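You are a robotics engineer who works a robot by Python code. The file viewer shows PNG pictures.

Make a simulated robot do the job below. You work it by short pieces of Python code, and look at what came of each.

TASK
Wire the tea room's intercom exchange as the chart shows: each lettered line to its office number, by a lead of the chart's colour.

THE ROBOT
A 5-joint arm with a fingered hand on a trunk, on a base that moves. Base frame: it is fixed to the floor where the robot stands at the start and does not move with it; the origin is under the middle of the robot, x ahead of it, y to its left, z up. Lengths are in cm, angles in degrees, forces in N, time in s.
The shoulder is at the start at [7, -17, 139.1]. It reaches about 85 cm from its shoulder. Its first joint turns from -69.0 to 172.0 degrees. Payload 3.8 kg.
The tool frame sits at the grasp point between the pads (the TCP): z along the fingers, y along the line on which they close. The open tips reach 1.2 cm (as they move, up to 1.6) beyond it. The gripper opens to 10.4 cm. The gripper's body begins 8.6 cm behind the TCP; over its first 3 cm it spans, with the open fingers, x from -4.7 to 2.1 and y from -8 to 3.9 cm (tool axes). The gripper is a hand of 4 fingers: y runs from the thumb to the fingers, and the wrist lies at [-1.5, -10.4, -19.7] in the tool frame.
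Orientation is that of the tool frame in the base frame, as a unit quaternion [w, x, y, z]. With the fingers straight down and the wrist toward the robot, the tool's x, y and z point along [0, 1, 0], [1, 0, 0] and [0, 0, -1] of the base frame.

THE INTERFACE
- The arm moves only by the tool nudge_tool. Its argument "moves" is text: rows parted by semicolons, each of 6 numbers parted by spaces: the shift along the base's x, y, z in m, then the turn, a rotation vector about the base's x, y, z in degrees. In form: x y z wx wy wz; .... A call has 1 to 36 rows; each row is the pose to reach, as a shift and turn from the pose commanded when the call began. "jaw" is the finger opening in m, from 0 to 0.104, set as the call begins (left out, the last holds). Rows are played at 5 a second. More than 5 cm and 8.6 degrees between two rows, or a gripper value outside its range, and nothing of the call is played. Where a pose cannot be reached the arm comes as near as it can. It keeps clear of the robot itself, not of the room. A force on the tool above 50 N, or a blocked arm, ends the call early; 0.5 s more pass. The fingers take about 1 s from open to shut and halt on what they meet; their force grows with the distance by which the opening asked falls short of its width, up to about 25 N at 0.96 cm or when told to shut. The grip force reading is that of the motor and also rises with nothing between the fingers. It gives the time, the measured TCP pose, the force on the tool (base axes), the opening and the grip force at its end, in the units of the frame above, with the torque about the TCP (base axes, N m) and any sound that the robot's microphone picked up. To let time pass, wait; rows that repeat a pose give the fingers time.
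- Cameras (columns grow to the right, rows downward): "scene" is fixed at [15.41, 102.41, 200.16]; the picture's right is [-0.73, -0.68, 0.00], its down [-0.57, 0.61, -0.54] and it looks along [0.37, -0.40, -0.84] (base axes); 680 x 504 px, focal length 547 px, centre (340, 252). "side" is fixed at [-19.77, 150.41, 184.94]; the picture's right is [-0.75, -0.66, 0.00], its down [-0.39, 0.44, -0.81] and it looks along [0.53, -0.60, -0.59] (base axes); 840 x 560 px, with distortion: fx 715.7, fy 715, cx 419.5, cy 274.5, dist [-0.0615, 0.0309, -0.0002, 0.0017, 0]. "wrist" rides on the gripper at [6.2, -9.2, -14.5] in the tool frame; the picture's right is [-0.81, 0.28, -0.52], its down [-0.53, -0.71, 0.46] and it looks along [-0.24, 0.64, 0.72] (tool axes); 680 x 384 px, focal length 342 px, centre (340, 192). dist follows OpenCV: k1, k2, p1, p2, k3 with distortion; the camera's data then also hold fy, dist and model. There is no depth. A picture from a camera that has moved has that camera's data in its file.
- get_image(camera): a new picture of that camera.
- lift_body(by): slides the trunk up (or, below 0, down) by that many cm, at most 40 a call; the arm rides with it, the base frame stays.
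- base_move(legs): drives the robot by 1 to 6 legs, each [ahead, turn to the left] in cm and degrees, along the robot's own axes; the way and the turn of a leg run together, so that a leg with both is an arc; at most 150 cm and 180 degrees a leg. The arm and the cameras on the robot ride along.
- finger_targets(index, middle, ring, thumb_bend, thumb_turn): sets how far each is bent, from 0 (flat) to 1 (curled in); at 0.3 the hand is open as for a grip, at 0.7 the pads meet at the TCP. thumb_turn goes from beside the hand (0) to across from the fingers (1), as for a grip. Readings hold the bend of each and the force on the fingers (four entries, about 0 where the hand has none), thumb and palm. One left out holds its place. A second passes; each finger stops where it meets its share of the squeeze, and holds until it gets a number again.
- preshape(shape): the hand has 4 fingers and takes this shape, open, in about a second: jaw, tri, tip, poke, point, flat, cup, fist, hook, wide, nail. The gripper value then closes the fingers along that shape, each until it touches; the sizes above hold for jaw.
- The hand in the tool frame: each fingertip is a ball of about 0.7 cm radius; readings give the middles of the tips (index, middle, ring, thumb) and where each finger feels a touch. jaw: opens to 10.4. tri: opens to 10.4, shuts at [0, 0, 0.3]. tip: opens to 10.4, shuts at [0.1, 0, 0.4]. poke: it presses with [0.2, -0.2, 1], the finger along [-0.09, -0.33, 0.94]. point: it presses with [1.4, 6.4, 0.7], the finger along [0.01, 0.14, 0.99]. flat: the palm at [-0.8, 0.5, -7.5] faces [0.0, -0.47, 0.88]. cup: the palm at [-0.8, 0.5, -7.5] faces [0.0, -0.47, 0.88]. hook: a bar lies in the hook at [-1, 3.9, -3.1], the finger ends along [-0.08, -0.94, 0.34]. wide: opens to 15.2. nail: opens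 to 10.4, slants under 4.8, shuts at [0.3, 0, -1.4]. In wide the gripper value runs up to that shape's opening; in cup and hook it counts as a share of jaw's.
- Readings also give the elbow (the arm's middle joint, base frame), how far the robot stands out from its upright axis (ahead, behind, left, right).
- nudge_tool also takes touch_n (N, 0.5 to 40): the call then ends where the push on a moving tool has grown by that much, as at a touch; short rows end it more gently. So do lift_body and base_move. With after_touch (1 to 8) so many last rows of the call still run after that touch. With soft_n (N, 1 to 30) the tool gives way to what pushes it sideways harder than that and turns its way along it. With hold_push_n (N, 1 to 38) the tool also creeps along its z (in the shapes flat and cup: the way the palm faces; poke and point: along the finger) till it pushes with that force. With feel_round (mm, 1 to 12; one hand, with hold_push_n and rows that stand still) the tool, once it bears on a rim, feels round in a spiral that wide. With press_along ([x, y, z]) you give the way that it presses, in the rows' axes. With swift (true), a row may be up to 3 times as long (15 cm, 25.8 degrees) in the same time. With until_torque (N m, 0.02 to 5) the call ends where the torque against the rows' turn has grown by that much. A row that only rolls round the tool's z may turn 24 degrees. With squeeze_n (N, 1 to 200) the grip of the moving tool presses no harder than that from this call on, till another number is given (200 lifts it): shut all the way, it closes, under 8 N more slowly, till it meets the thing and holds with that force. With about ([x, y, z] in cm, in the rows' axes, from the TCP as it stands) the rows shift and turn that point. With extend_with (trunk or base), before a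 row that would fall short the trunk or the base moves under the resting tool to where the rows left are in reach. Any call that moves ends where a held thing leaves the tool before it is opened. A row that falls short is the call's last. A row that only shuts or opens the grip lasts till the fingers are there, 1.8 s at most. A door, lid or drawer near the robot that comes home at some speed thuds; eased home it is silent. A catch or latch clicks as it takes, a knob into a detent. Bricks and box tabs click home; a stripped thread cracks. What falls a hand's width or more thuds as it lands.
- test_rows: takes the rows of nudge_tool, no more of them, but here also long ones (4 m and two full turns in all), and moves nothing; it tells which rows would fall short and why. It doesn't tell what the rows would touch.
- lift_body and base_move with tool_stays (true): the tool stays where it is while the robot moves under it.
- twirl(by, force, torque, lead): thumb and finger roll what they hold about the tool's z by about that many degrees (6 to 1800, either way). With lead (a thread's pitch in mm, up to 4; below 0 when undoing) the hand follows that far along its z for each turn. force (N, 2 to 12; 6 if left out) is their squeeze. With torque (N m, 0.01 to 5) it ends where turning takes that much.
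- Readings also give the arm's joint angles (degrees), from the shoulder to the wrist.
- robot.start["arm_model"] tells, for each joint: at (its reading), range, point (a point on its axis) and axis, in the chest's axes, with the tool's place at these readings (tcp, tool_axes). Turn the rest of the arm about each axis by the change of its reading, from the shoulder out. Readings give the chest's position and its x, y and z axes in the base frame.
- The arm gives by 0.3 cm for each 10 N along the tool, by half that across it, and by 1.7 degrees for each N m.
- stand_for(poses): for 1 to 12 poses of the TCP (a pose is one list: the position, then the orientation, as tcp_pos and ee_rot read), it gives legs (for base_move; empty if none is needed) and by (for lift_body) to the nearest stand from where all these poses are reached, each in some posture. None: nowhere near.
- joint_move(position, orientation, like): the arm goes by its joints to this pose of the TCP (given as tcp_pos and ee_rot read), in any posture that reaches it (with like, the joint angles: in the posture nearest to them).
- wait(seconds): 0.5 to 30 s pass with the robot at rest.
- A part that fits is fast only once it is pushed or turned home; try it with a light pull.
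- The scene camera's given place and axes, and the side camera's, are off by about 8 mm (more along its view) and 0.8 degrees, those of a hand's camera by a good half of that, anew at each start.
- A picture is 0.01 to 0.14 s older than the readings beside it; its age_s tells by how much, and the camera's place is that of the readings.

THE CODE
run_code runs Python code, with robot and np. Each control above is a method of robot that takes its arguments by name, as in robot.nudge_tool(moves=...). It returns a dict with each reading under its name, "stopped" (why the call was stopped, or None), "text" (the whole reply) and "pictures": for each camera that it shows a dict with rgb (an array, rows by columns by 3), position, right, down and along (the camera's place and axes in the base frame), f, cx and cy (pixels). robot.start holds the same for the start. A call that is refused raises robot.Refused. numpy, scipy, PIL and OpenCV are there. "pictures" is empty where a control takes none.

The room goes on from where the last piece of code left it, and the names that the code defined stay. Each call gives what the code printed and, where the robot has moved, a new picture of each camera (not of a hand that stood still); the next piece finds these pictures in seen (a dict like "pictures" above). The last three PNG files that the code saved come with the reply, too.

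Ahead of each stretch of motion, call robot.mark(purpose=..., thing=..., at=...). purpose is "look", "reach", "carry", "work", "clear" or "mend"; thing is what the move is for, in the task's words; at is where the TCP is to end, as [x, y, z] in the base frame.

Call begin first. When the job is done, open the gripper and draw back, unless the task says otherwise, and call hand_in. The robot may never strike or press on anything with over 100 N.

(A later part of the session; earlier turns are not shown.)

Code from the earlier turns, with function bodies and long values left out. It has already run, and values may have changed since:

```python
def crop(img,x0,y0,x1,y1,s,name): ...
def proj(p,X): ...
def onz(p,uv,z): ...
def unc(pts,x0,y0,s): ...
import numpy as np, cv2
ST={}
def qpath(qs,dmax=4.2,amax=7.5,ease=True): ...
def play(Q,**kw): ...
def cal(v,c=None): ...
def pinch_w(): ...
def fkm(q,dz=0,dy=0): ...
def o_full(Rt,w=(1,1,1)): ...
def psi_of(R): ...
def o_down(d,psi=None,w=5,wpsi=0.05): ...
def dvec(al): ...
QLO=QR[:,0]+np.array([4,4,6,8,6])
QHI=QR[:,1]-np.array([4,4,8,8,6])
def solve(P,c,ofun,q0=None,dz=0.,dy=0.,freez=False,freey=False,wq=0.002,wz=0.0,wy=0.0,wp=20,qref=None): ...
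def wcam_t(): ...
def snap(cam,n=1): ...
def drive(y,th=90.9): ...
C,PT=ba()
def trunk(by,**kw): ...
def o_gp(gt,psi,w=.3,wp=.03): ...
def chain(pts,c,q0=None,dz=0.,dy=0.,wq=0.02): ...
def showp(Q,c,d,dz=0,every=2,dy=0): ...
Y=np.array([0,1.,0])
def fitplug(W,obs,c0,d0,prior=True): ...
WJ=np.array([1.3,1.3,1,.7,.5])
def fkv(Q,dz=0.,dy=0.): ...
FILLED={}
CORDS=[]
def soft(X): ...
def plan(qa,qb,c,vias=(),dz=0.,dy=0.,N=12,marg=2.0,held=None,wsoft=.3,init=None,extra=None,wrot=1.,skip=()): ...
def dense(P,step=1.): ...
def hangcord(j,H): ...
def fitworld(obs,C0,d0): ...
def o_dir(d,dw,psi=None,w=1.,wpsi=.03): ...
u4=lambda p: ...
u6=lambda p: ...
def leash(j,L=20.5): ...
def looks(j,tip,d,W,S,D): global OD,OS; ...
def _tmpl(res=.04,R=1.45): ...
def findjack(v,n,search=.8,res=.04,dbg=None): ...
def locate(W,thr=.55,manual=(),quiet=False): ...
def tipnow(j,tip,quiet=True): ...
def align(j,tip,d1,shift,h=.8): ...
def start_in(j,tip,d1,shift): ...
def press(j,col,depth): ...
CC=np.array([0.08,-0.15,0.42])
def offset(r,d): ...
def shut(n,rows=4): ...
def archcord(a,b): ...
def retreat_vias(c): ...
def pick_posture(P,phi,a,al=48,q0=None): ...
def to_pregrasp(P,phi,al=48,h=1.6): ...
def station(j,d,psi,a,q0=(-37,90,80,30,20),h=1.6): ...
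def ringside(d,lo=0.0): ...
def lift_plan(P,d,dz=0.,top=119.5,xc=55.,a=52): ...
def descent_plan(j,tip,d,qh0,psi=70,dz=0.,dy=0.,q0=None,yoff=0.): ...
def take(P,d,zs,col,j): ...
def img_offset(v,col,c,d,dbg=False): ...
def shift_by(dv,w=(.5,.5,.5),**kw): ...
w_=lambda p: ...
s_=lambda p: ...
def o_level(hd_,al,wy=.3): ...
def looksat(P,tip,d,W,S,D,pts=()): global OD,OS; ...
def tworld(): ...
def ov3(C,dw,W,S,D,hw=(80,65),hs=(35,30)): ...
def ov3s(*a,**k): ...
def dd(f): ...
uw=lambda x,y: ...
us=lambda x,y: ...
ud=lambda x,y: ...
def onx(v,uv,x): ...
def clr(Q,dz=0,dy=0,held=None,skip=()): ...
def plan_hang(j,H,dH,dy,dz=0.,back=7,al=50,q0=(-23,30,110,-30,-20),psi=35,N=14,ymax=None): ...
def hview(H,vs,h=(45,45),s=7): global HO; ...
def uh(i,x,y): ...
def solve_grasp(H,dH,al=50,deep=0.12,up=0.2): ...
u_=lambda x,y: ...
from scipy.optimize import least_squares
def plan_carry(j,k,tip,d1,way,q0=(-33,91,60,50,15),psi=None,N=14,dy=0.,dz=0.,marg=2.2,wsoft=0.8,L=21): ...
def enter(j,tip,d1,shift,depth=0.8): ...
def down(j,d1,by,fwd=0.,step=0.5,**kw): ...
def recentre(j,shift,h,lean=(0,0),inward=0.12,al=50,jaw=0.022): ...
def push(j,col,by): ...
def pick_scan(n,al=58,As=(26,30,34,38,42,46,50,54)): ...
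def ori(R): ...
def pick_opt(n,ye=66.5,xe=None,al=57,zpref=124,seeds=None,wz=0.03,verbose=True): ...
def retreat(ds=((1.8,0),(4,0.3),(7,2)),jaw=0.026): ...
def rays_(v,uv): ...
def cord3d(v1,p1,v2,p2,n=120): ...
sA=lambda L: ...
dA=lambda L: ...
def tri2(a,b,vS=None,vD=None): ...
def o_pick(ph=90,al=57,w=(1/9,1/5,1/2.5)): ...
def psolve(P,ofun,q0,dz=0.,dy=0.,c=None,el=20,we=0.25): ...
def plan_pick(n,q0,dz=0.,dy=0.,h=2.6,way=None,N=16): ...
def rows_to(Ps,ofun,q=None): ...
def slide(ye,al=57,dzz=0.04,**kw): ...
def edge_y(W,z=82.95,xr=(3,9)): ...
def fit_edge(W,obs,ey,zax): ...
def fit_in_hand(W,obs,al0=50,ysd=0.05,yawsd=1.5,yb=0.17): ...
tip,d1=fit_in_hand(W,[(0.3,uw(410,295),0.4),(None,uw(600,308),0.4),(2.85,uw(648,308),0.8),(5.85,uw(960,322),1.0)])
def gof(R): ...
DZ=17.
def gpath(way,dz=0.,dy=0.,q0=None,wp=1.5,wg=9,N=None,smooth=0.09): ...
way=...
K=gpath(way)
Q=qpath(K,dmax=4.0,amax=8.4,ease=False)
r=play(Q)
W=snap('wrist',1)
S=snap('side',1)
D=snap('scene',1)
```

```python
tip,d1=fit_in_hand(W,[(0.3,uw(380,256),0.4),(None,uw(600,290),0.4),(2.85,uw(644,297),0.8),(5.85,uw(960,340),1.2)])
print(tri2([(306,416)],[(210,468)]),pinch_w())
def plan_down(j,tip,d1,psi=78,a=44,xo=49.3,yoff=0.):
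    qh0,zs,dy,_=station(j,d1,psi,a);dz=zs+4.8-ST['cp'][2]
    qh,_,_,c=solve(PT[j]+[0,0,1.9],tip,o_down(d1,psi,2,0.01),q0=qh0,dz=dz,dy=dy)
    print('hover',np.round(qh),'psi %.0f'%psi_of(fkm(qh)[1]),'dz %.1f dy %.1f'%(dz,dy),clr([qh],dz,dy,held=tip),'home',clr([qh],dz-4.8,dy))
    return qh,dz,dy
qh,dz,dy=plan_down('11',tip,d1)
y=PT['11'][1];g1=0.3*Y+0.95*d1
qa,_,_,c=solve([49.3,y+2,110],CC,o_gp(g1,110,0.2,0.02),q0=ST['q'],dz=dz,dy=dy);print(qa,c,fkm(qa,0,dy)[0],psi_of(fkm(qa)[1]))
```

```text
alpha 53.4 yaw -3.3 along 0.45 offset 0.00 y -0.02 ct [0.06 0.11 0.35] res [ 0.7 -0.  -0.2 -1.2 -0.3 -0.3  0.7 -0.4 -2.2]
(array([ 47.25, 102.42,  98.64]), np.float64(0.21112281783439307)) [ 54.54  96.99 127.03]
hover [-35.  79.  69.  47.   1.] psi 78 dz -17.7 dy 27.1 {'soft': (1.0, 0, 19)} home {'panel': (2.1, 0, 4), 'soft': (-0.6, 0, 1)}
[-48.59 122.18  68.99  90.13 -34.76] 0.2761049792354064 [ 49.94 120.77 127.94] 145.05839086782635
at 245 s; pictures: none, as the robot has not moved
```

```python
def descend(j,tip,d1,qh0,psi,xo=49.5,yoff=0.,first=False):
    J=PT[j];y=J[1]+yoff;P0=pinch_w()
    pts=[]
    if first: pts.append(([xo,y+2,max(P0[2]-7,109)],o_gp(0.3*Y+0.95*d1,110,0.2,0.02)))
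    pts+=[([xo+.8,y+1,103.5],o_gp(0.3*Y+0.95*d1,95,0.2,0.02)),([56.5,y+.3,97.5],o_gp(0.15*Y+d1,psi+8,0.3,0.02))]
    qs=chain(pts,CC,q0=ST['q'])
    qh,_,_,c=solve(J+[0,0,1.9],tip,o_down(d1,psi,2,0.02),q0=qh0)
    qm,_,_,_=solve(J+[-2.5,0,3.2],tip,o_down(d1,psi,.5,0.02),q0=qh)
    Q=qpath(list(qs)+[qm,qh],dmax=2.8);print(len(Q),np.round(qh),'psi %.0f'%psi_of(fkm(qh)[1]),clr(Q,held=tip))
    return Q
robot.mark(purpose='carry',thing='red lead to jack 11',at=[float(v) for v in fkm(qh,dz,dy)[0]])
zt=ST['cp'][2]+dz;yt=ST['b'][1]+dy
r=play(qpath([ST['q'],qa],dmax=2))
r=drive(yt)
r=trunk(zt-ST['cp'][2]);print(offset(r,d1))
Q=descend('11',tip,d1,qh,78);showp(Q,CC,d1)
print(dd(chain))
```

```text
t247.2 p[ 50.39  93.56 128.  ] q[-48.7 122.   68.2  90.9 -34.7] b[11.13 48.03 91.  ] z147.58 F[ 0.3  0.9 -0.6] w1.02 g5.1 
   > touch: [[0.06, 0.78, 0.42], -, -, [0.04, -0.78, 0.3]]
   > joints allow a turn about the tool's z of: [0.0, 0.0]
t249.3 p[ 49.93 120.79 128.19] q[-48.7 122.   68.2  90.9 -34.7] b[10.63 75.68 90.9 ] z147.56 F[-0.8 -0.3 -0.8] w0.96 g5.8 
   > touch: [[0.04, 0.77, 0.41], -, -, [-0.04, -0.62, 0.27]]
t251.8 p[ 49.97 121.08 110.53] q[-48.8 122.   68.2  90.8 -34.8] b[10.63 75.68 90.9 ] z130.14 F[ 0.5 -0.5  0. ] w0.96 g5.3 
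   > touch: [[0.12, 0.79, 0.36], -, -, [-0.02, -0.72, 0.34]]
-0.011396578771809359
14 [-35.  79.  69.  48.   0.] psi 79 {'soft': (1.0, 13, 19)}
[-49 121  69  88 -35] pinch [ 49.7 121.2 109. ] pin [ 0.12  0.26 -0.96] g [0.79 0.23 0.57] psi 144
[-51 116  75  78 -34] pinch [ 50.1 120.1 103.9] pin [ 0.16  0.25 -0.96] g [0.78 0.24 0.58] psi 136
[-50 108  76  69 -29] pinch [ 52.8 119.9 100.7] pin [ 0.22  0.2  -0.96] g [0.78 0.24 0.58] psi 122
[-47 101  77  63 -21] pinch [ 54.9 119.7  98.9] pin [ 0.2   0.11 -0.97] g [0.79 0.18 0.59] psi 111
[-44  94  77  58 -13] pinch [ 56.7 119.3  97.3] pin [ 0.13  0.04 -0.99] g [0.8  0.08 0.59] psi 103
[-40  87  74  55  -5] pinch [ 60.4 119.3  96.2] pin [ 0.05  0.   -1.  ] g [ 0.8  -0.01  0.6 ] psi 93
[-36  80  69  51   0] pinch [ 64.8 119.1  94.4] pin [-0.  0. -1.] g [ 0.8  -0.06  0.6 ] psi 82
[-35  79  69  48   0] pinch [ 66.  119.1  93.8] pin [-0. -0. -1.] g [ 0.8  -0.06  0.6 ] psi 79

 q0 to L1 ST 'q' binary_su to L2 np array + NULL|self q0 float call build_lis =qs 
 pts get_iter to L6 =e 
 e None 2 binary_sl unpack_se =P, o solve + NULL np array + NULL|self P float call c, o len + NULL e call 3 bool(<) to L4 qs -1 binary_su to L5 e 2 binary_su dz, dy wq ('q0', 'dz', 'dy', 'wq') call_kw unpack_se =q pop_top =_, cost qs append + NULL|self q call pop_top to L3 
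 end_for pop_top 
 qs return_va
None
at 252 s; pictures: scene, wrist, side
```

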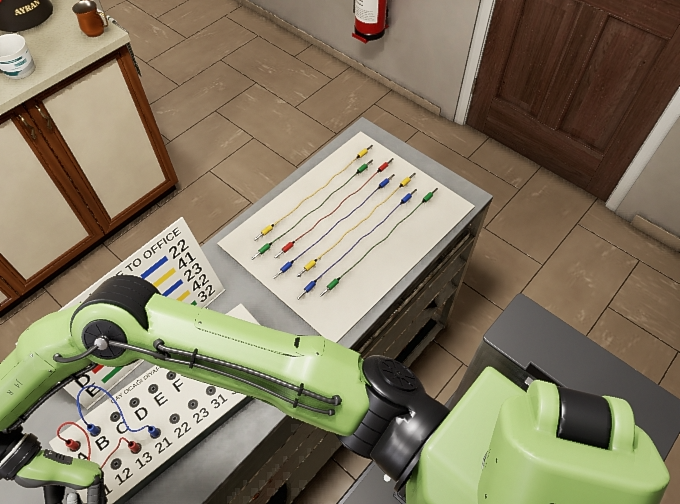

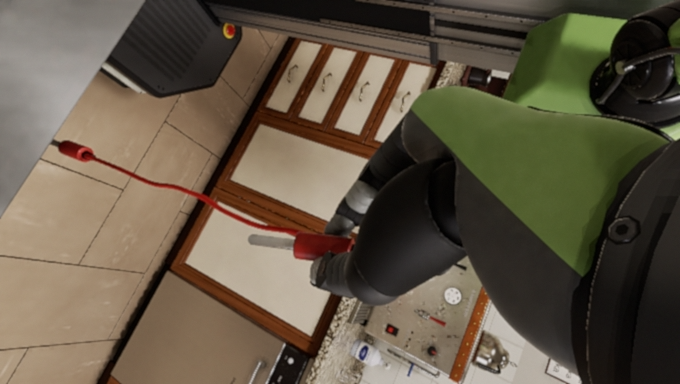

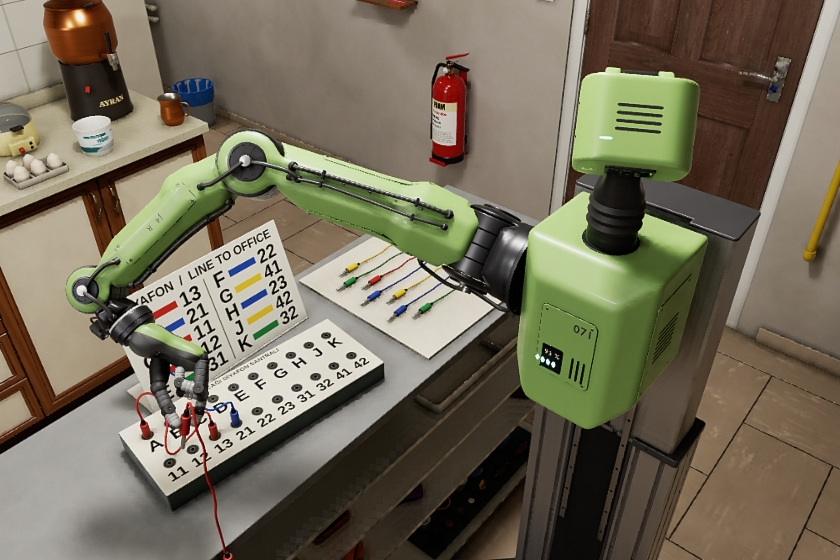

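```python
r=play(Q);print(offset(r,d1))
W=snap('wrist',2);S=snap('side',2);D=snap('scene',2)
V=locate(W)
looks('11',tip,d1,W,S,D)
```

```text
t257.5 p[ 65.74 118.63  94.01] q[-35.1  78.8  68.7  48.6   0.1] b[10.63 75.68 90.9 ] z129.99 F[ 0.  -0.2 -0.8] w0.97 g5.4 
   > touch: [[-0.01, 0.79, 0.41], -, -, [-0.06, -0.72, 0.28]]
   > joints allow a turn about the tool's z of: [0.0, -20.0]
-0.024417511533825004
12 0.55 [-0.03 -0.1 ]; 
shift [ 0.05  0.07  0.02  0.01 -0.01  0.  ] res [0. 0.]
at 258 s; pictures: scene, wrist, side, a.png
```

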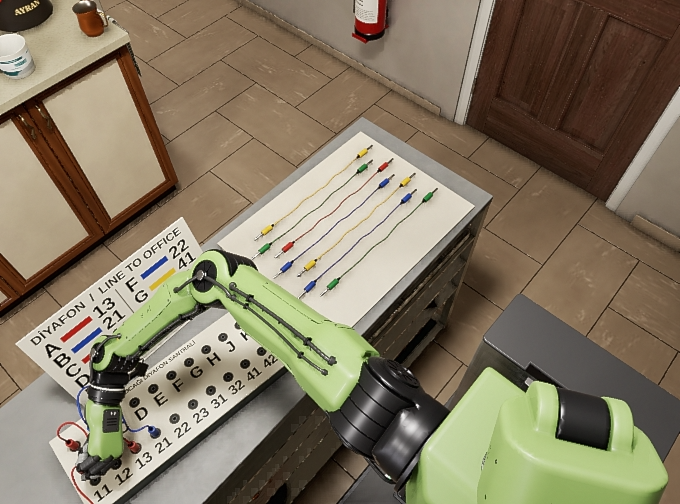

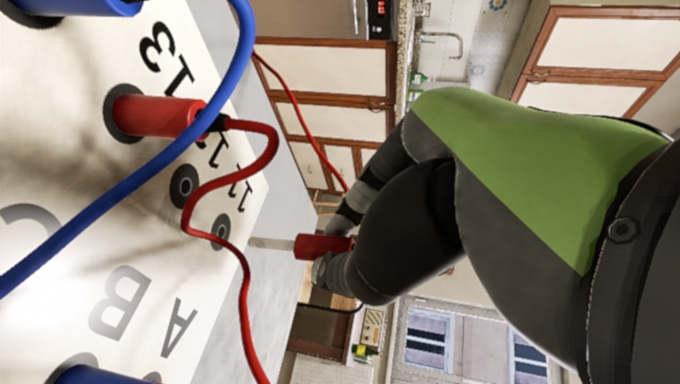

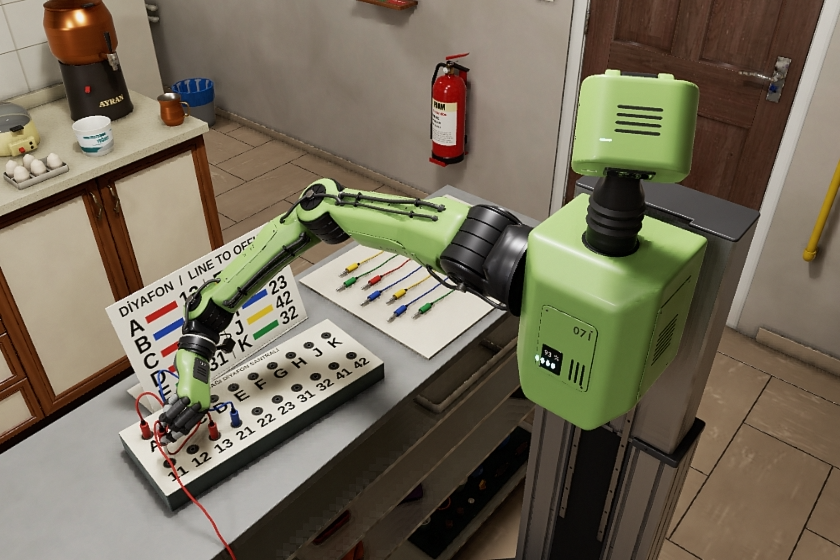

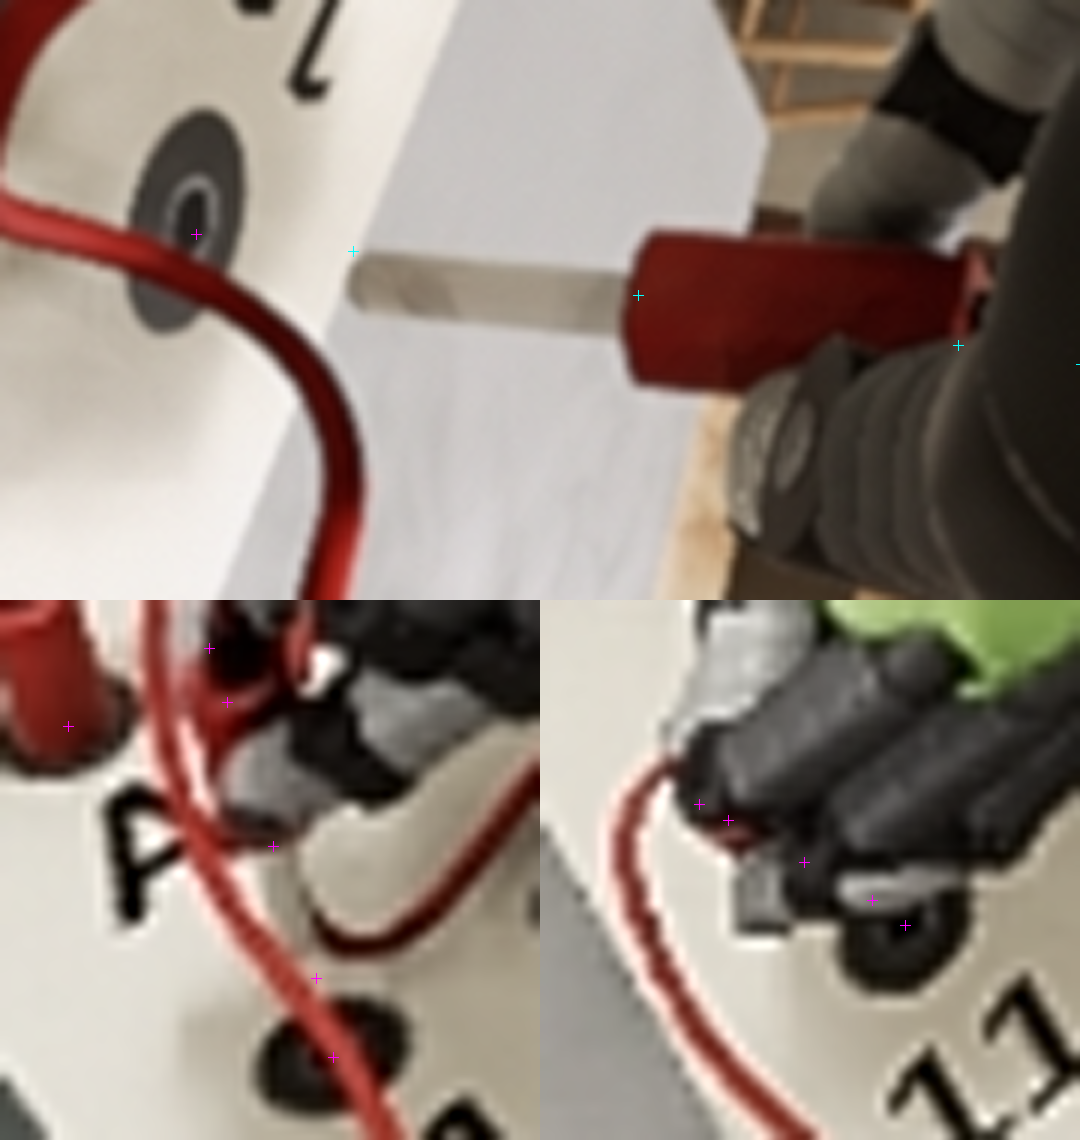

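```python
dd(locate)
S=snap('side',6)
crop(S['rgb'],150,420,190,475,20,'a.png')
crop(W['rgb'],90,70,260,270,6,'b.png')
```

```text
W mk obs 
 list + NULL manual call =obs 
 names get_iter to L7 =n 
 n FILLED contains_ to L2 np linalg norm + NULL|self PT n binary_su W 'position' binary_su - call 32 bool(>) to L3 to L1 
 findjack + NULL W n call =o 
 o to L4 to L1 o 1 binary_su thr bool(>) to L5 to L1 obs append + NULL|self n, o 0 binary_su build_tup call pop_top quiet copy to_bool to L6 pop_top print + NULL n '%.2f' o 1 binary_su % o 2 binary_su '; ' ('end',) call_kw pop_top to L1 
 end_for pop_top 
 W build_tup <code object mk at 0x7f6ac19ca1f0, file "<string>", line 27> make_func closure =mk 
 obs to_bool to L8 print + NULL 'no jacks seen' call pop_top dict + NULL W np zeros + NULL|self 3 call ('shift',) call_kw return_va 
 mk obs build_tup <code object <lambda> at 0x7f6ac19c9e30, file "<string>", line 31> make_func closure =res 
 least_squares + NULL res np zeros + NULL|self 6 call 'soft_l1' ('loss',) call_kw =s print + NULL '\nshift' s x 'res' np round + NULL|self s fun None -6 binary_sl 1 call call pop_top 
 mk s x call =V, s x None 3 binary_sl V 'shift' store_sub V return_va copy_free 
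 dict + NULL W call =V Rot from_rotvec + NULL|self x 3 None binary_sl True ('degrees',) call_kw as_matrix + NULL|self call =dR W 'tp' binary_su x None 3 binary_sl + V 'tp' store_sub dR W 'tR' binary_su @ V 'tR' store_sub 
 V 'tp' binary_su dR W 'position' binary_su W 'tp' binary_su - @ + V 'position' store_sub camR + NULL W call dR T @ unpack_se V 'right' store_sub V 'down' store_sub V 'along' store_sub V return_va copy_free np r_ proj + NULL cal + NULL mk x call call obs get_iter n u swap build_lis swap get_iter to L3 unpack_se =n, u PT n binary_su list_appe to L2 end_for pop_top swap =u =n call obs get_iter n u swap build_lis swap get_iter to L7 unpack_se =n, u u list_appe to L6 end_for pop_top swap =u =n - 0.7 / ravel + NULL|self call x build_lis (0.25, 0.25, 0.15, 0.3, 0.3, 0.3) list_exte / build_tup binary_su return_va swap pop_top 
 swap =u =n reraise swap pop_top 
 swap =u =n reraise
at 260 s; pictures: a.png, b.png
```

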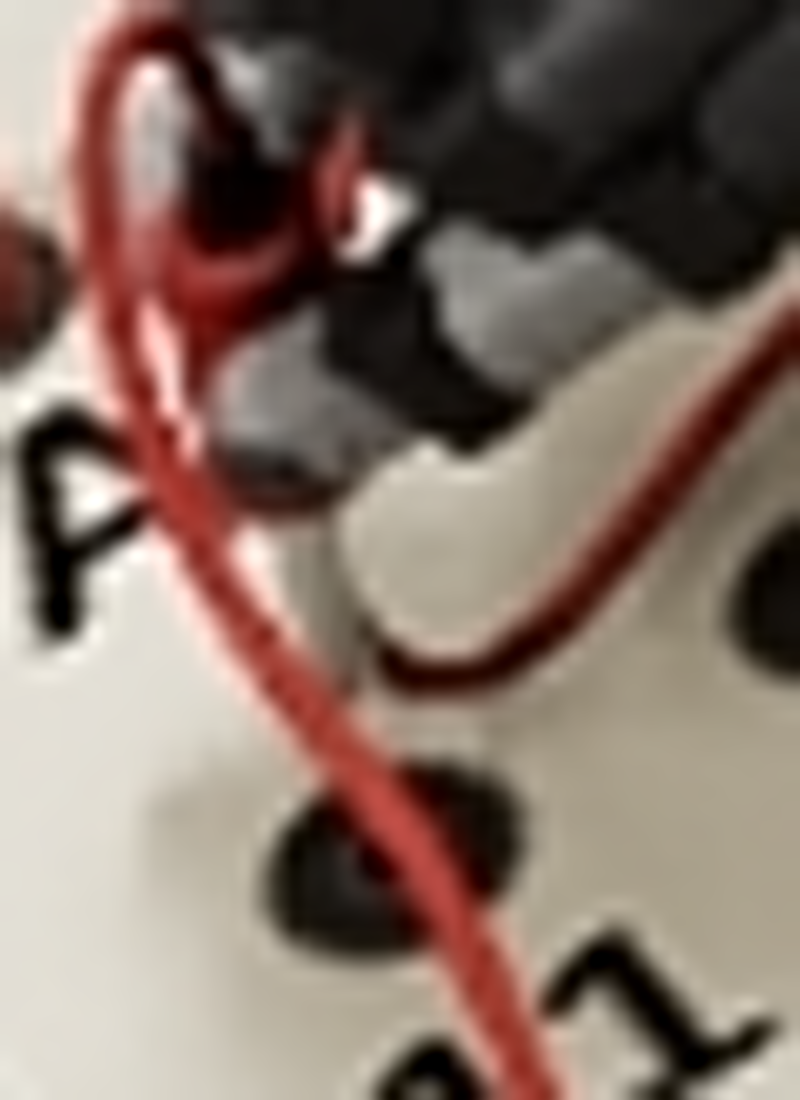

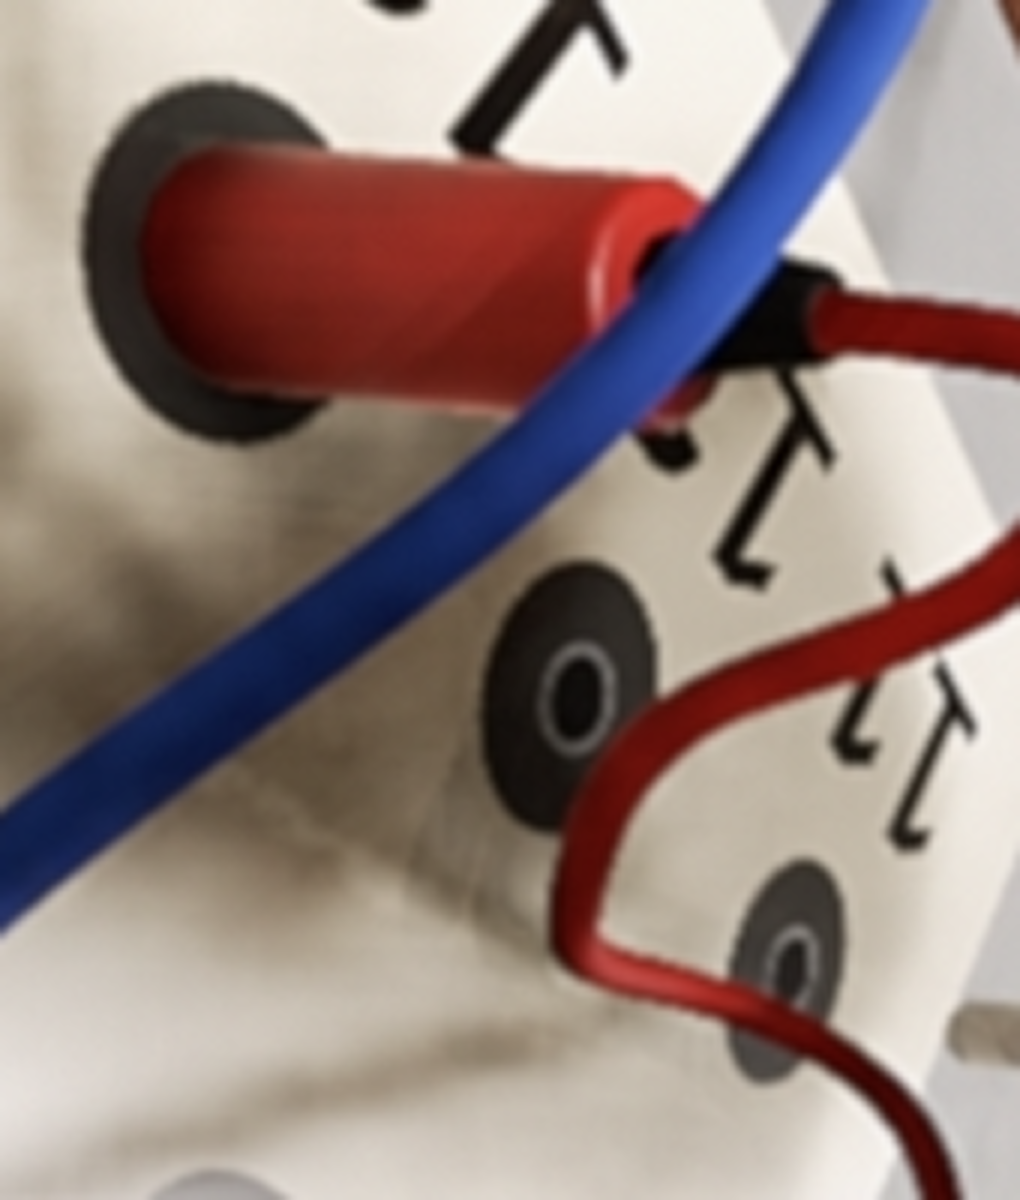

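```python
ub=lambda x,y: unc([(x,y)],90,70,6)[0];ua=lambda x,y: unc([(x,y)],150,420,20)[0]
V=locate(W,thr=0.9,manual=[('12',ub(574,697)),('11',ub(790,969))])
obs=[(V,0.3,uw(378,282),0.4),(V,None,uw(600,303),0.4),(V,2.85,uw(645,306),0.8),(V,5.85,uw(972,330),1.2),
     (S,None,ua(325,600),0.7),(S,5.85,ua(240,225),0.6)]
t2,d2=fitplug(V,obs,tip-4.35*d1,d1)
t3,d3=fit_in_hand(W,[o[1:] for o in obs[:4]])
for t,d in ((t2,d2),(t3,d3)): print(ST['R']@d, V['tp']+V['tR']@t-PT['11'])
```

```text
shift [ 0.09  0.09  0.07 -0.01 -0.01 -0.07] res [ 0.2 -0.3 -0.1  0.5]
tip [ 3.83 -0.56  3.02] d [ 0.78 -0.12  0.61] alpha 51.7 yaw -7.1 len 4.21 off [ 0.13 -0.11 -0.18] res [ 0.3  0.5 -0.9 -0.3 -0.4  0.   0.1 -0.2 -0.9  1.3 -1.8  0.9  0.3 -0.2 -0.4]
alpha 51.9 yaw -6.3 along 0.50 offset 0.03 y -0.05 ct [-0.    0.23  0.38] res [ 1.2 -0.3 -0.4 -1.2 -0.  -1.6  0.9 -1.  -4.2]
[ 0.07  0.01 -1.  ] [ 0.41 -0.22  1.89]
[ 0.05  0.01 -1.  ] [0.27 0.14 1.74]
at 260 s; pictures: none, as the robot has not moved
```

```python
tip=0.6*t3+0.4*t2;d1=(d2+d3)/np.linalg.norm(d2+d3)
robot.mark(purpose='work',thing='red plug into jack 11',at=[float(x) for x in ST['p']-[0,0,4.8]])
sh=V['shift'].copy()
depth,r=enter('11',tip,d1,sh,depth=0.75)
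W=snap('wrist',2);S=snap('side',2);D=snap('scene',2)
looks('11',tip,d1,W,S,D)
```

```text
enter [-32.9  73.4  71.3  39.7   3.1] 0.002 psi 72
t261.2 p[ 65.76 119.01  91.36] q[-32.7  73.4  71.3  39.4   3.2] b[10.63 75.68 90.9 ] z130.17 F[-0.6  0.1 -0.1] w0.94 g5.1 
   > touch: [[0.1, 0.83, 0.42], -, -, [0.01, -0.68, 0.33]]
   > joints allow a turn about the tool's z of: [0.0, 0.0]
tip rel. jack [ 0.08  0.24 -0.71] offset -0.01
at 261 s; pictures: scene, wrist, side, a.png
```

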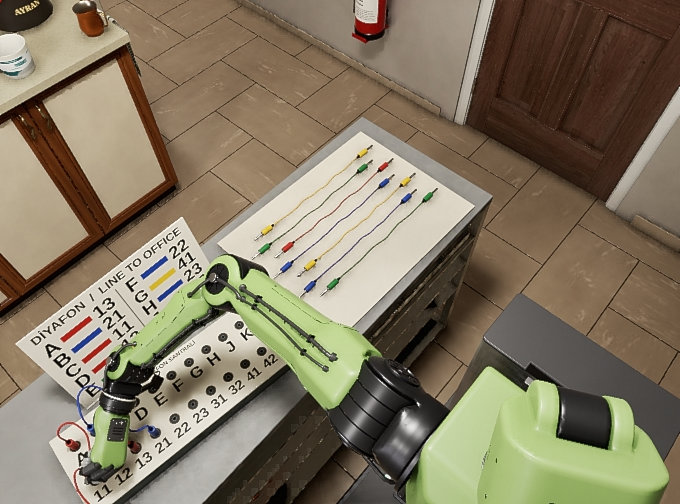

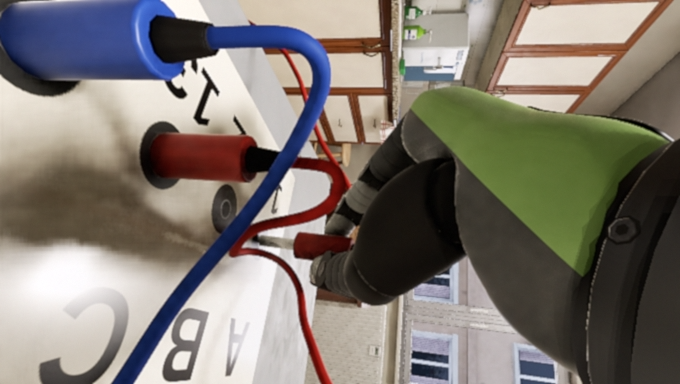

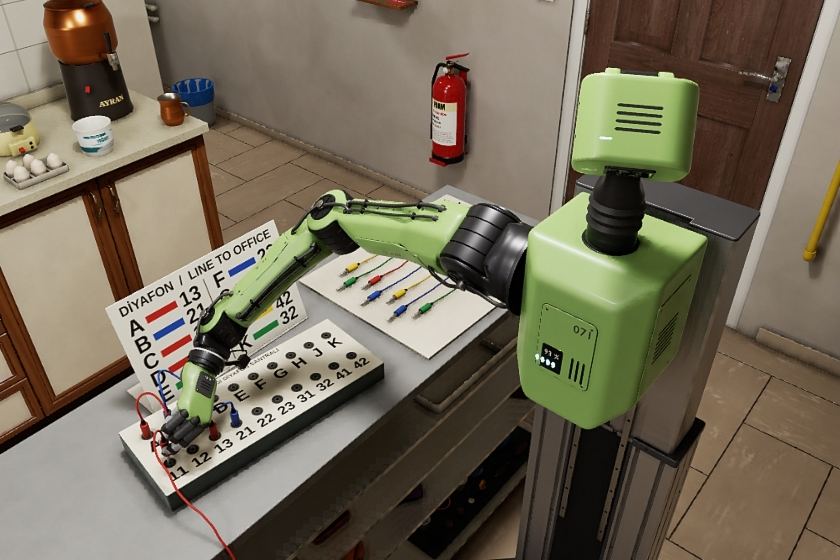

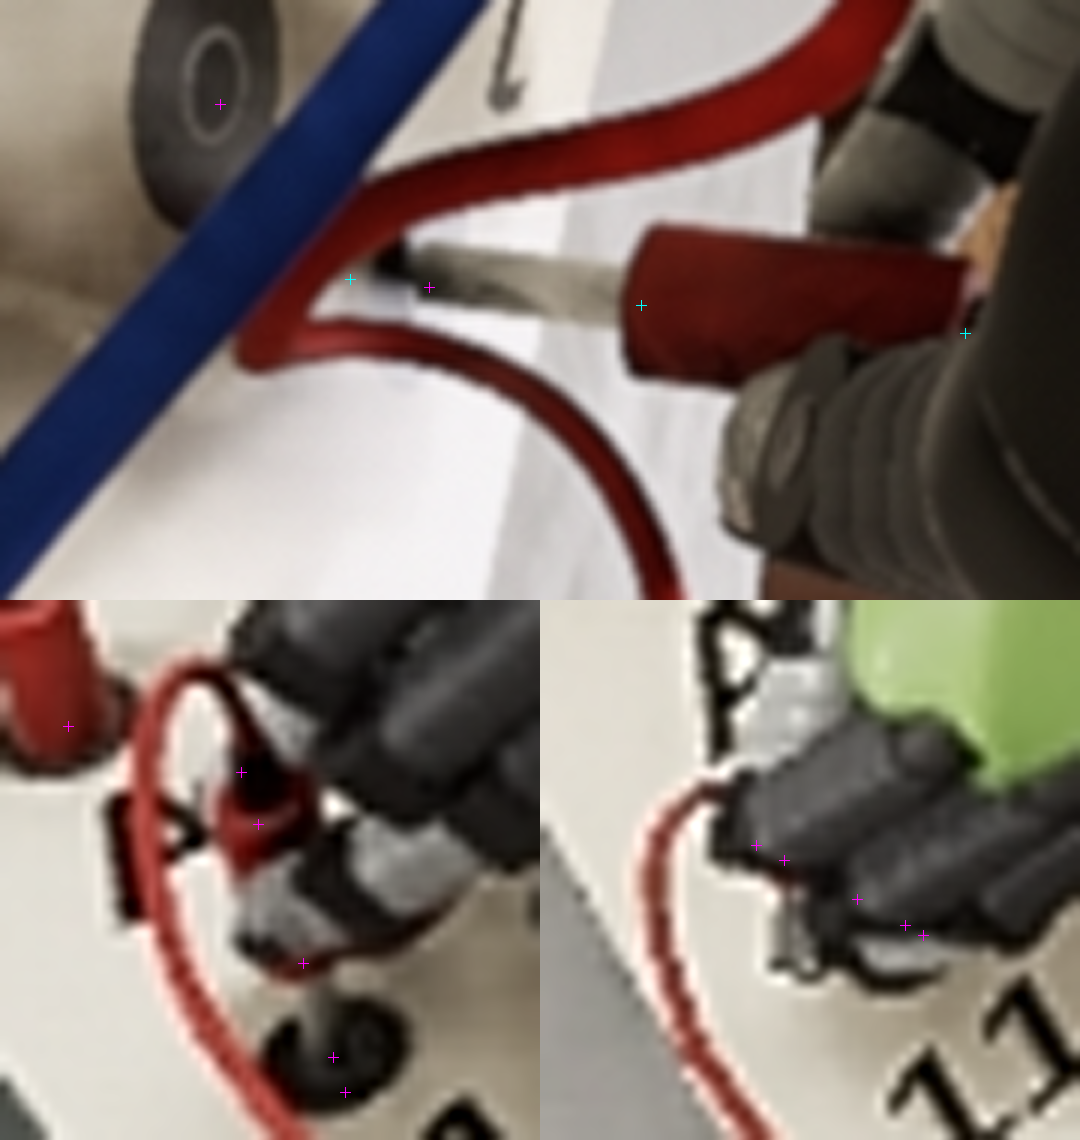

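```python
def push(j,col,by):
    r=trunk(-by,touch_n=24)
    if 'snap' not in r['text']:
        print('NO SNAP');return False
    r=trunk(min(1.6,0.62+0.052*max(ST['F'][2],0)))
    FILLED[j]=col;print('pull %.1f N'%-ST['F'][2]);return True
print(clr([ST['q']],-2.6))
r=shut(16,2);o=offset(r,d1);print(o)
if o<0.2: ok=push('11','red',3.15)
W=snap('wrist',2);S=snap('side',2);D=snap('scene',2)
looks('11',tip,d1,W,S,D)
```

```text
{'panel': (1.4, 0, 4), '13': (1.1, 0, 6), 'soft': (-0.4, 0, 6)}
t261.9 p[ 65.66 118.96  91.54] q[-32.7  73.3  71.3  39.6   3.2] b[10.63 75.68 91.  ] z130.15 F[-1.2  0.9 -0.5] w0.93 g15.7 
   > mean force: [-0.85, 0.46, -0.06]
   > touch: [[0.46, 0.83, 0.38], -, -, [0.17, -0.49, 0.31]]
   > joints allow a turn about the tool's z of: [0.0, 0.0]
-0.04449545827369597
t264.3 p[ 65.58 119.13  88.89] q[-32.9  74.3  71.3  40.1   4.1] b[10.63 75.68 90.9 ] z126.89 F[ 0.3  3.1 14.8] w0.93 g15.7 
   > touch: [[0.14, 0.91, 0.44], -, -, [-0.35, -0.59, 0.22]]
   > heard: snap
t265.1 p[ 65.72 119.02  89.32] q[-33.1  73.7  71.4  39.6   3.6] b[10.63 75.69 91.  ] z128.18 F[ -0.2   7.3 -11.9] w0.91 g16.3 
   > touch: [[0.31, 0.86, 0.43], -, -, [0.08, -0.58, 0.19]]
pull 11.9 N
at 265 s; pictures: scene, wrist, side, a.png
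```

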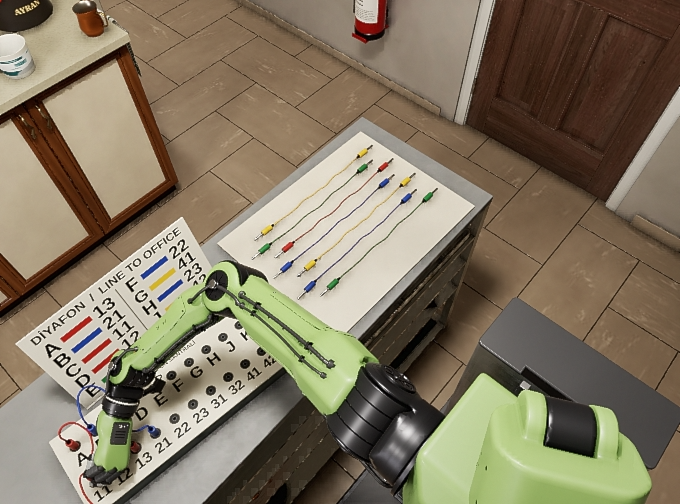

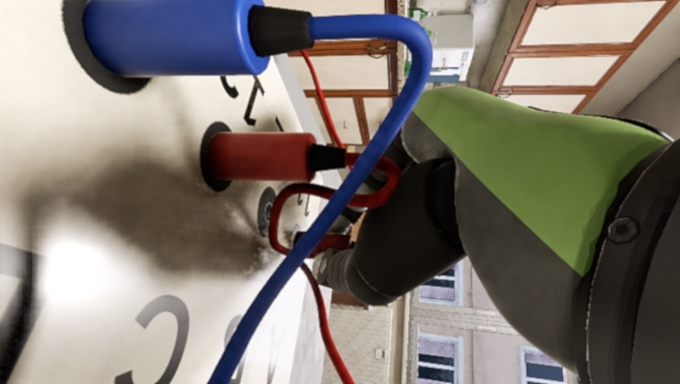

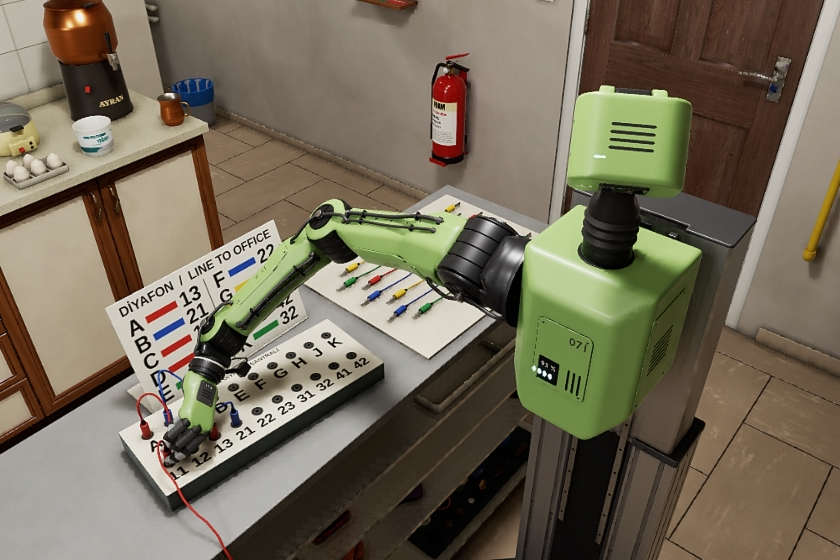

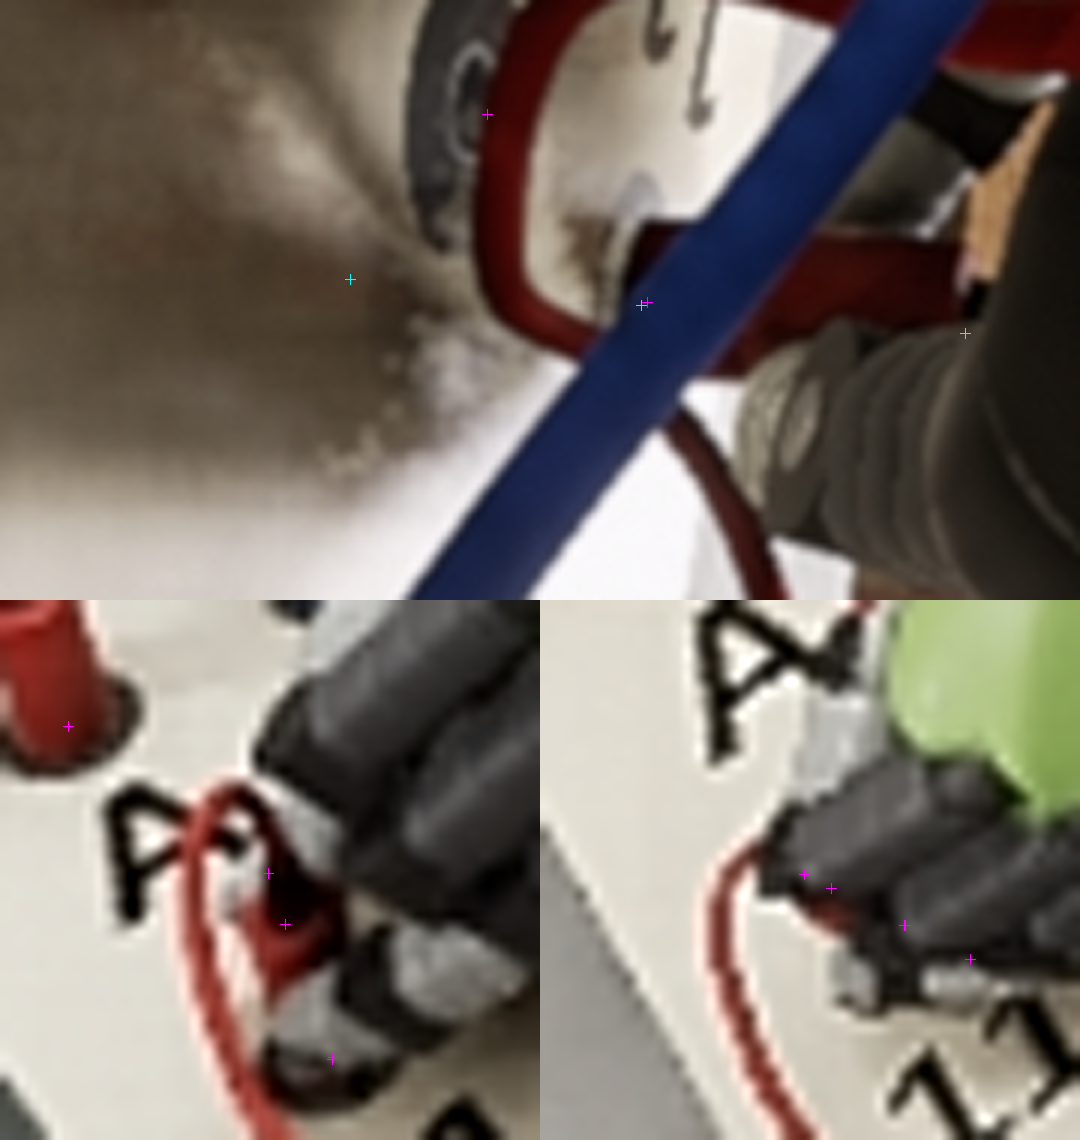

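```python
def push(j,col,by):
    r=trunk(-by,touch_n=24)
    if 'snap' not in r['text']:
        print('NO SNAP');return False
    F=max(ST['F'][2],0)
    r=trunk(min(1.5,0.45+0.052*F),touch_n=F+3)
    FILLED[j]=col;print('pull %.1f N'%-ST['F'][2]);return True
crop(S['rgb'],140,430,260,560,7,'a.png')
def edge_x(y): return np.interp(y,[65,74,112,130],[49.4,49.2,48.2,47.8])
def stands(k,H,dH,dys,dzs):
    for dy in dys:
      for dz in dzs:
        q,_,_,c=solve(H,CC,o_dir(dvec(50),dH,30,1,0.01),q0=(-23,25,110,-40,-27),dz=dz,dy=dy)
        s='H %s psi %.0f c %.1f %s'%(np.round(q).astype(int),psi_of(fkm(q,dz,dy)[1]),c,clr([q],dz,dy))
        q,_,_,c=solve(PT[k]+[0,0,6.3],CC,o_down(dvec(50),None,2),q0=(-33,90,60,50,15),dz=dz,dy=dy)
        s+=' | %s %s psi %.0f c %.1f %s'%(k,np.round(q).astype(int),psi_of(fkm(q,dz,dy)[1]),c,clr([q],dz-4.8,dy))
        print(dy,dz,s)
H=np.array([45.6,122,70.5]);dH=np.array([-.08,-.05,-1]);dH/=np.linalg.norm(dH)
stands('C',H,dH,(0,-4,-8),(0,4,8))
```

```text
0 0 H [-12  20  86 -20 -34] psi 34 c 0.0 {'table': (1.3, 0, 4)} | C [-43  82  46  77  -6] psi 85 c 0.0 {'panel': (2.0, 0, 2), 'chart': (1.0, 0, 17), 'soft': (-1.0, 0, 4)}
0 4 H [ -9  18  74 -12 -37] psi 34 c 0.0 {'table': (1.3, 0, 4)} | C [-41  77  50  66  -5] psi 77 c 0.0 {'panel': (2.0, 0, 2), 'chart': (3.2, 0, 17), 'soft': (-0.7, 0, 2)}
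0 8 H [ -4  16  61  -3 -39] psi 34 c 0.0 {'table': (1.3, 0, 4)} | C [-39  71  54  55  -4] psi 68 c 0.0 {'panel': (2.0, 0, 2), 'soft': (-0.9, 0, 2)}
-4 0 H [ -5  18  80 -21 -36] psi 32 c 0.0 {'table': (1.4, 0, 4)} | C [-39  82  51  67  -1] psi 79 c 0.0 {'panel': (2.0, 0, 2), 'chart': (2.6, 0, 17), 'soft': (-0.7, 0, 4)}
-4 4 H [ -1  16  68 -12 -39] psi 33 c 0.0 {'table': (1.4, 0, 4)} | C [-38  77  56  55   0] psi 71 c 0.0 {'panel': (2.0, 0, 2), 'soft': (-1.0, 0, 2)}
-4 8 H [  4  14  53  -2 -41] psi 33 c 0.0 {'table': (1.4, 0, 4)} | C [-36  71  60  42   0] psi 60 c 0.0 {'panel': (2.0, 0, 2), 'soft': (-0.5, 0, 2)}
-8 0 H [  3  16  72 -21 -38] psi 31 c 0.0 {'table': (1.5, 0, 4)} | C [-36  82  58  54   5] psi 71 c 0.0 {'panel': (2.0, 0, 2), 'soft': (-1.0, 0, 2)}
-8 4 H [  6  15  59 -12 -41] psi 32 c 0.0 {'table': (1.4, 0, 4)} | C [-35  77  63  40   6] psi 61 c 0.0 {'panel': (2.0, 0, 2), 'soft': (-0.6, 0, 2)}
-8 8 H [ 13  13  41   0 -43] psi 32 c 0.0 {'table': (1.4, 0, 4)} | C [-31  70  69  23   6] psi 48 c 0.0 {'panel': (2.0, 0, 2), 'soft': (-0.4, 0, 1)}
at 265 s; pictures: a.png
```

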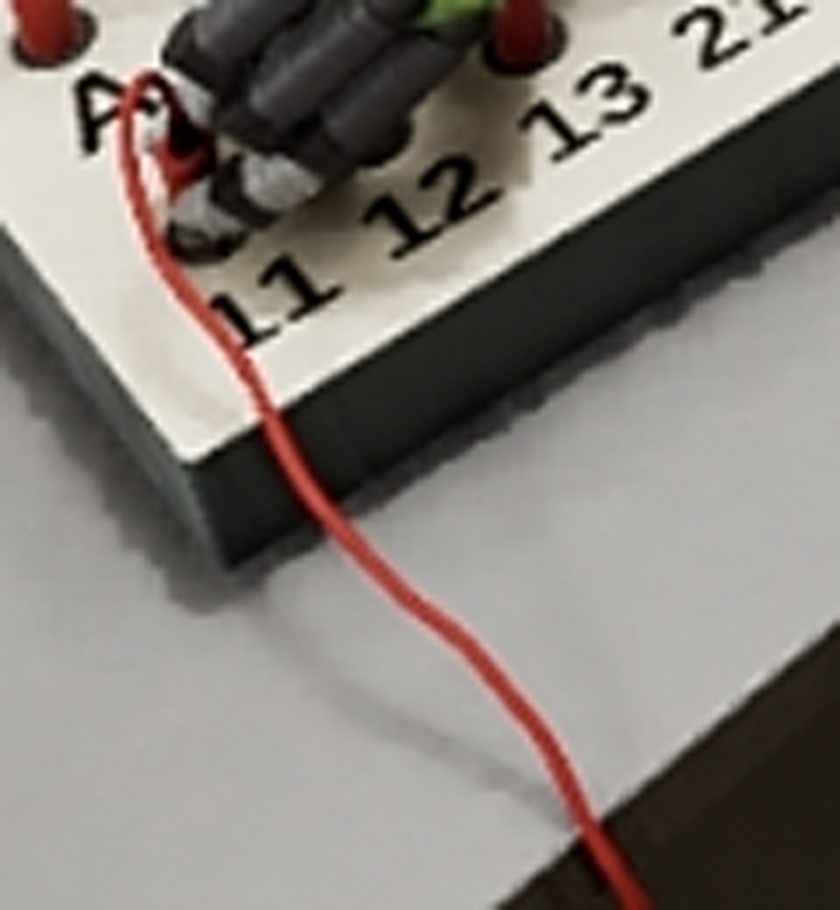

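```python
E=onz(cal(S),unc([(590,830)],140,430,7)[0],82.55)[0];print(E)
H=np.array([45.6,E[1]+0.2,70.5])
qs=retreat(((1.8,0),(4.2,0.8)));Q=qpath(qs,dmax=2.2);print(clr(Q[1:]))
robot.mark(purpose='clear',thing='red plug in 11',at=[float(v) for v in fkm(qs[-1],9)[0]])
r=play([ST['q'].copy()]*2+list(Q),jaw=0.028)
r=trunk(9)
def plan_hang(j,H,dH,dy=0.,dz=0.,back=7,al=50,q0=(-10,22,90,-20,-30),psi=35,N=14,ymax=None,vias=()):
    qg,_,_,c=solve(H,CC,o_dir(dvec(al),dH,psi,1,0.01),q0=q0,dz=dz,dy=dy)
    p,R=fkm(qg,dz,dy)
    qp,_,_,c2=solve(H-back*R[:,2],CC,o_full(R,(.3,.3,.3)),q0=qg,dz=dz,dy=dy)
    print('grasp',np.round(qg),'psi %.0f'%psi_of(R),round(c,2),clr([qg],dz,dy),'pre',np.round(qp),round(c2,2),clr([qp],dz,dy),clr([qp],0,0))
    ym=(min(PT[j][1],H[1])-4.) if ymax is None else ymax
    ex=lambda P,R: np.maximum(0,P[:,3:,1]-ym)*3
    CORDS.append(hangcord(j,H))
    try:
        K=plan(ST['q'],qp,CC,vias=list(vias),dz=0,N=N,marg=2.8,wsoft=1.5,extra=ex)
        Q=qpath(K,dmax=3.8);print(len(Q),clr(Q[2:]))
    finally: CORDS.pop()
    return Q,qg,qp
Q,qg,qp=plan_hang('11',H,dH)
cam=wcam_t()
for i,q in enumerate(Q):
    p,R=fkm(q);Ht=R.T@(H-p);u=proj(cam,Ht[None])[0];v=H-(p+R@np.array(cam['position']))
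    print(i,np.round(q).astype(int),np.round(p,1),'psi %.0f'%psi_of(R),np.round(u),np.round(v/np.linalg.norm(v),2),round(np.linalg.norm(v)))
```

```text
[ 47.95 121.62  82.55]
{'11': (1.1, 0, 1), 'soft': (0.9, 0, 4)}
t268.2 p[ 64.87 115.85  93.09] q[-37.6  80.2  63.9  62.    1.3] b[10.63 75.68 90.9 ] z128.23 F[0.  0.6 0.1] w2.96 g0.1 
   > joints allow a turn about the tool's z of: [0.0, -20.0]
t269.8 p[ 64.8  115.74 101.96] q[-37.6  80.   64.2  61.7   1.1] b[10.63 75.68 90.9 ] z137.33 F[ 0.2  0.3 -0.2] w2.96 g0.0 
grasp [ -2.  15.  56.   0. -40.] psi 34 0.0 {'table': (1.3, 0, 4)} pre [-14.  15.  81. -14. -39.] 0.35 {} {}
12 {'table': (3.3, 5, 4), 'panel': (3.3, 2, 18), 'soft': (3.5, 0, 5)}
0 [-37  77  66  59   1] [ 63.8 115.5 100.5] psi 89 [ 95. 115.] [-0.54  0.48 -0.69] 48
1 [-37  72  71  53   1] [ 61.5 115.   97.6] psi 87 [ 92. 130.] [-0.51  0.54 -0.67] 44
2 [-36  66  75  46   0] [ 59.  114.8  94.9] psi 84 [ 89. 148.] [-0.45  0.6  -0.66] 41
3 [-35  60  80  39  -1] [ 56.  114.9  92.8] psi 81 [ 85. 174.] [-0.38  0.66 -0.65] 38
4 [-34  54  84  33  -3] [ 52.8 114.9  91.1] psi 79 [ 84. 208.] [-0.28  0.72 -0.64] 35
5 [-34  47  88  27  -8] [ 49.4 114.9  89.7] psi 77 [ 88. 245.] [-0.16  0.77 -0.62] 33
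6 [-33  40  92  21 -14] [ 46.1 114.6  88.1] psi 72 [107. 277.] [-0.02  0.81 -0.59] 32
7 [-32  32  93  14 -21] [ 43.7 114.   85.4] psi 65 [157. 286.] [ 0.11  0.84 -0.54] 31
8 [-29  25  92   6 -27] [ 42.6 113.9  82.1] psi 57 [212. 276.] [ 0.21  0.85 -0.49] 30
9 [-24  20  88  -2 -32] [ 42.  114.8  79. ] psi 48 [255. 270.] [ 0.29  0.84 -0.46] 29
10 [-17  16  84 -10 -37] [ 41.4 117.4  76.5] psi 40 [279. 280.] [ 0.38  0.8  -0.47] 26
11 [-14  15  81 -14 -39] [ 41.2 119.1  75.8] psi 36 [279. 290.] [ 0.42  0.76 -0.49] 25
at 270 s; pictures: scene, wrist, side
```

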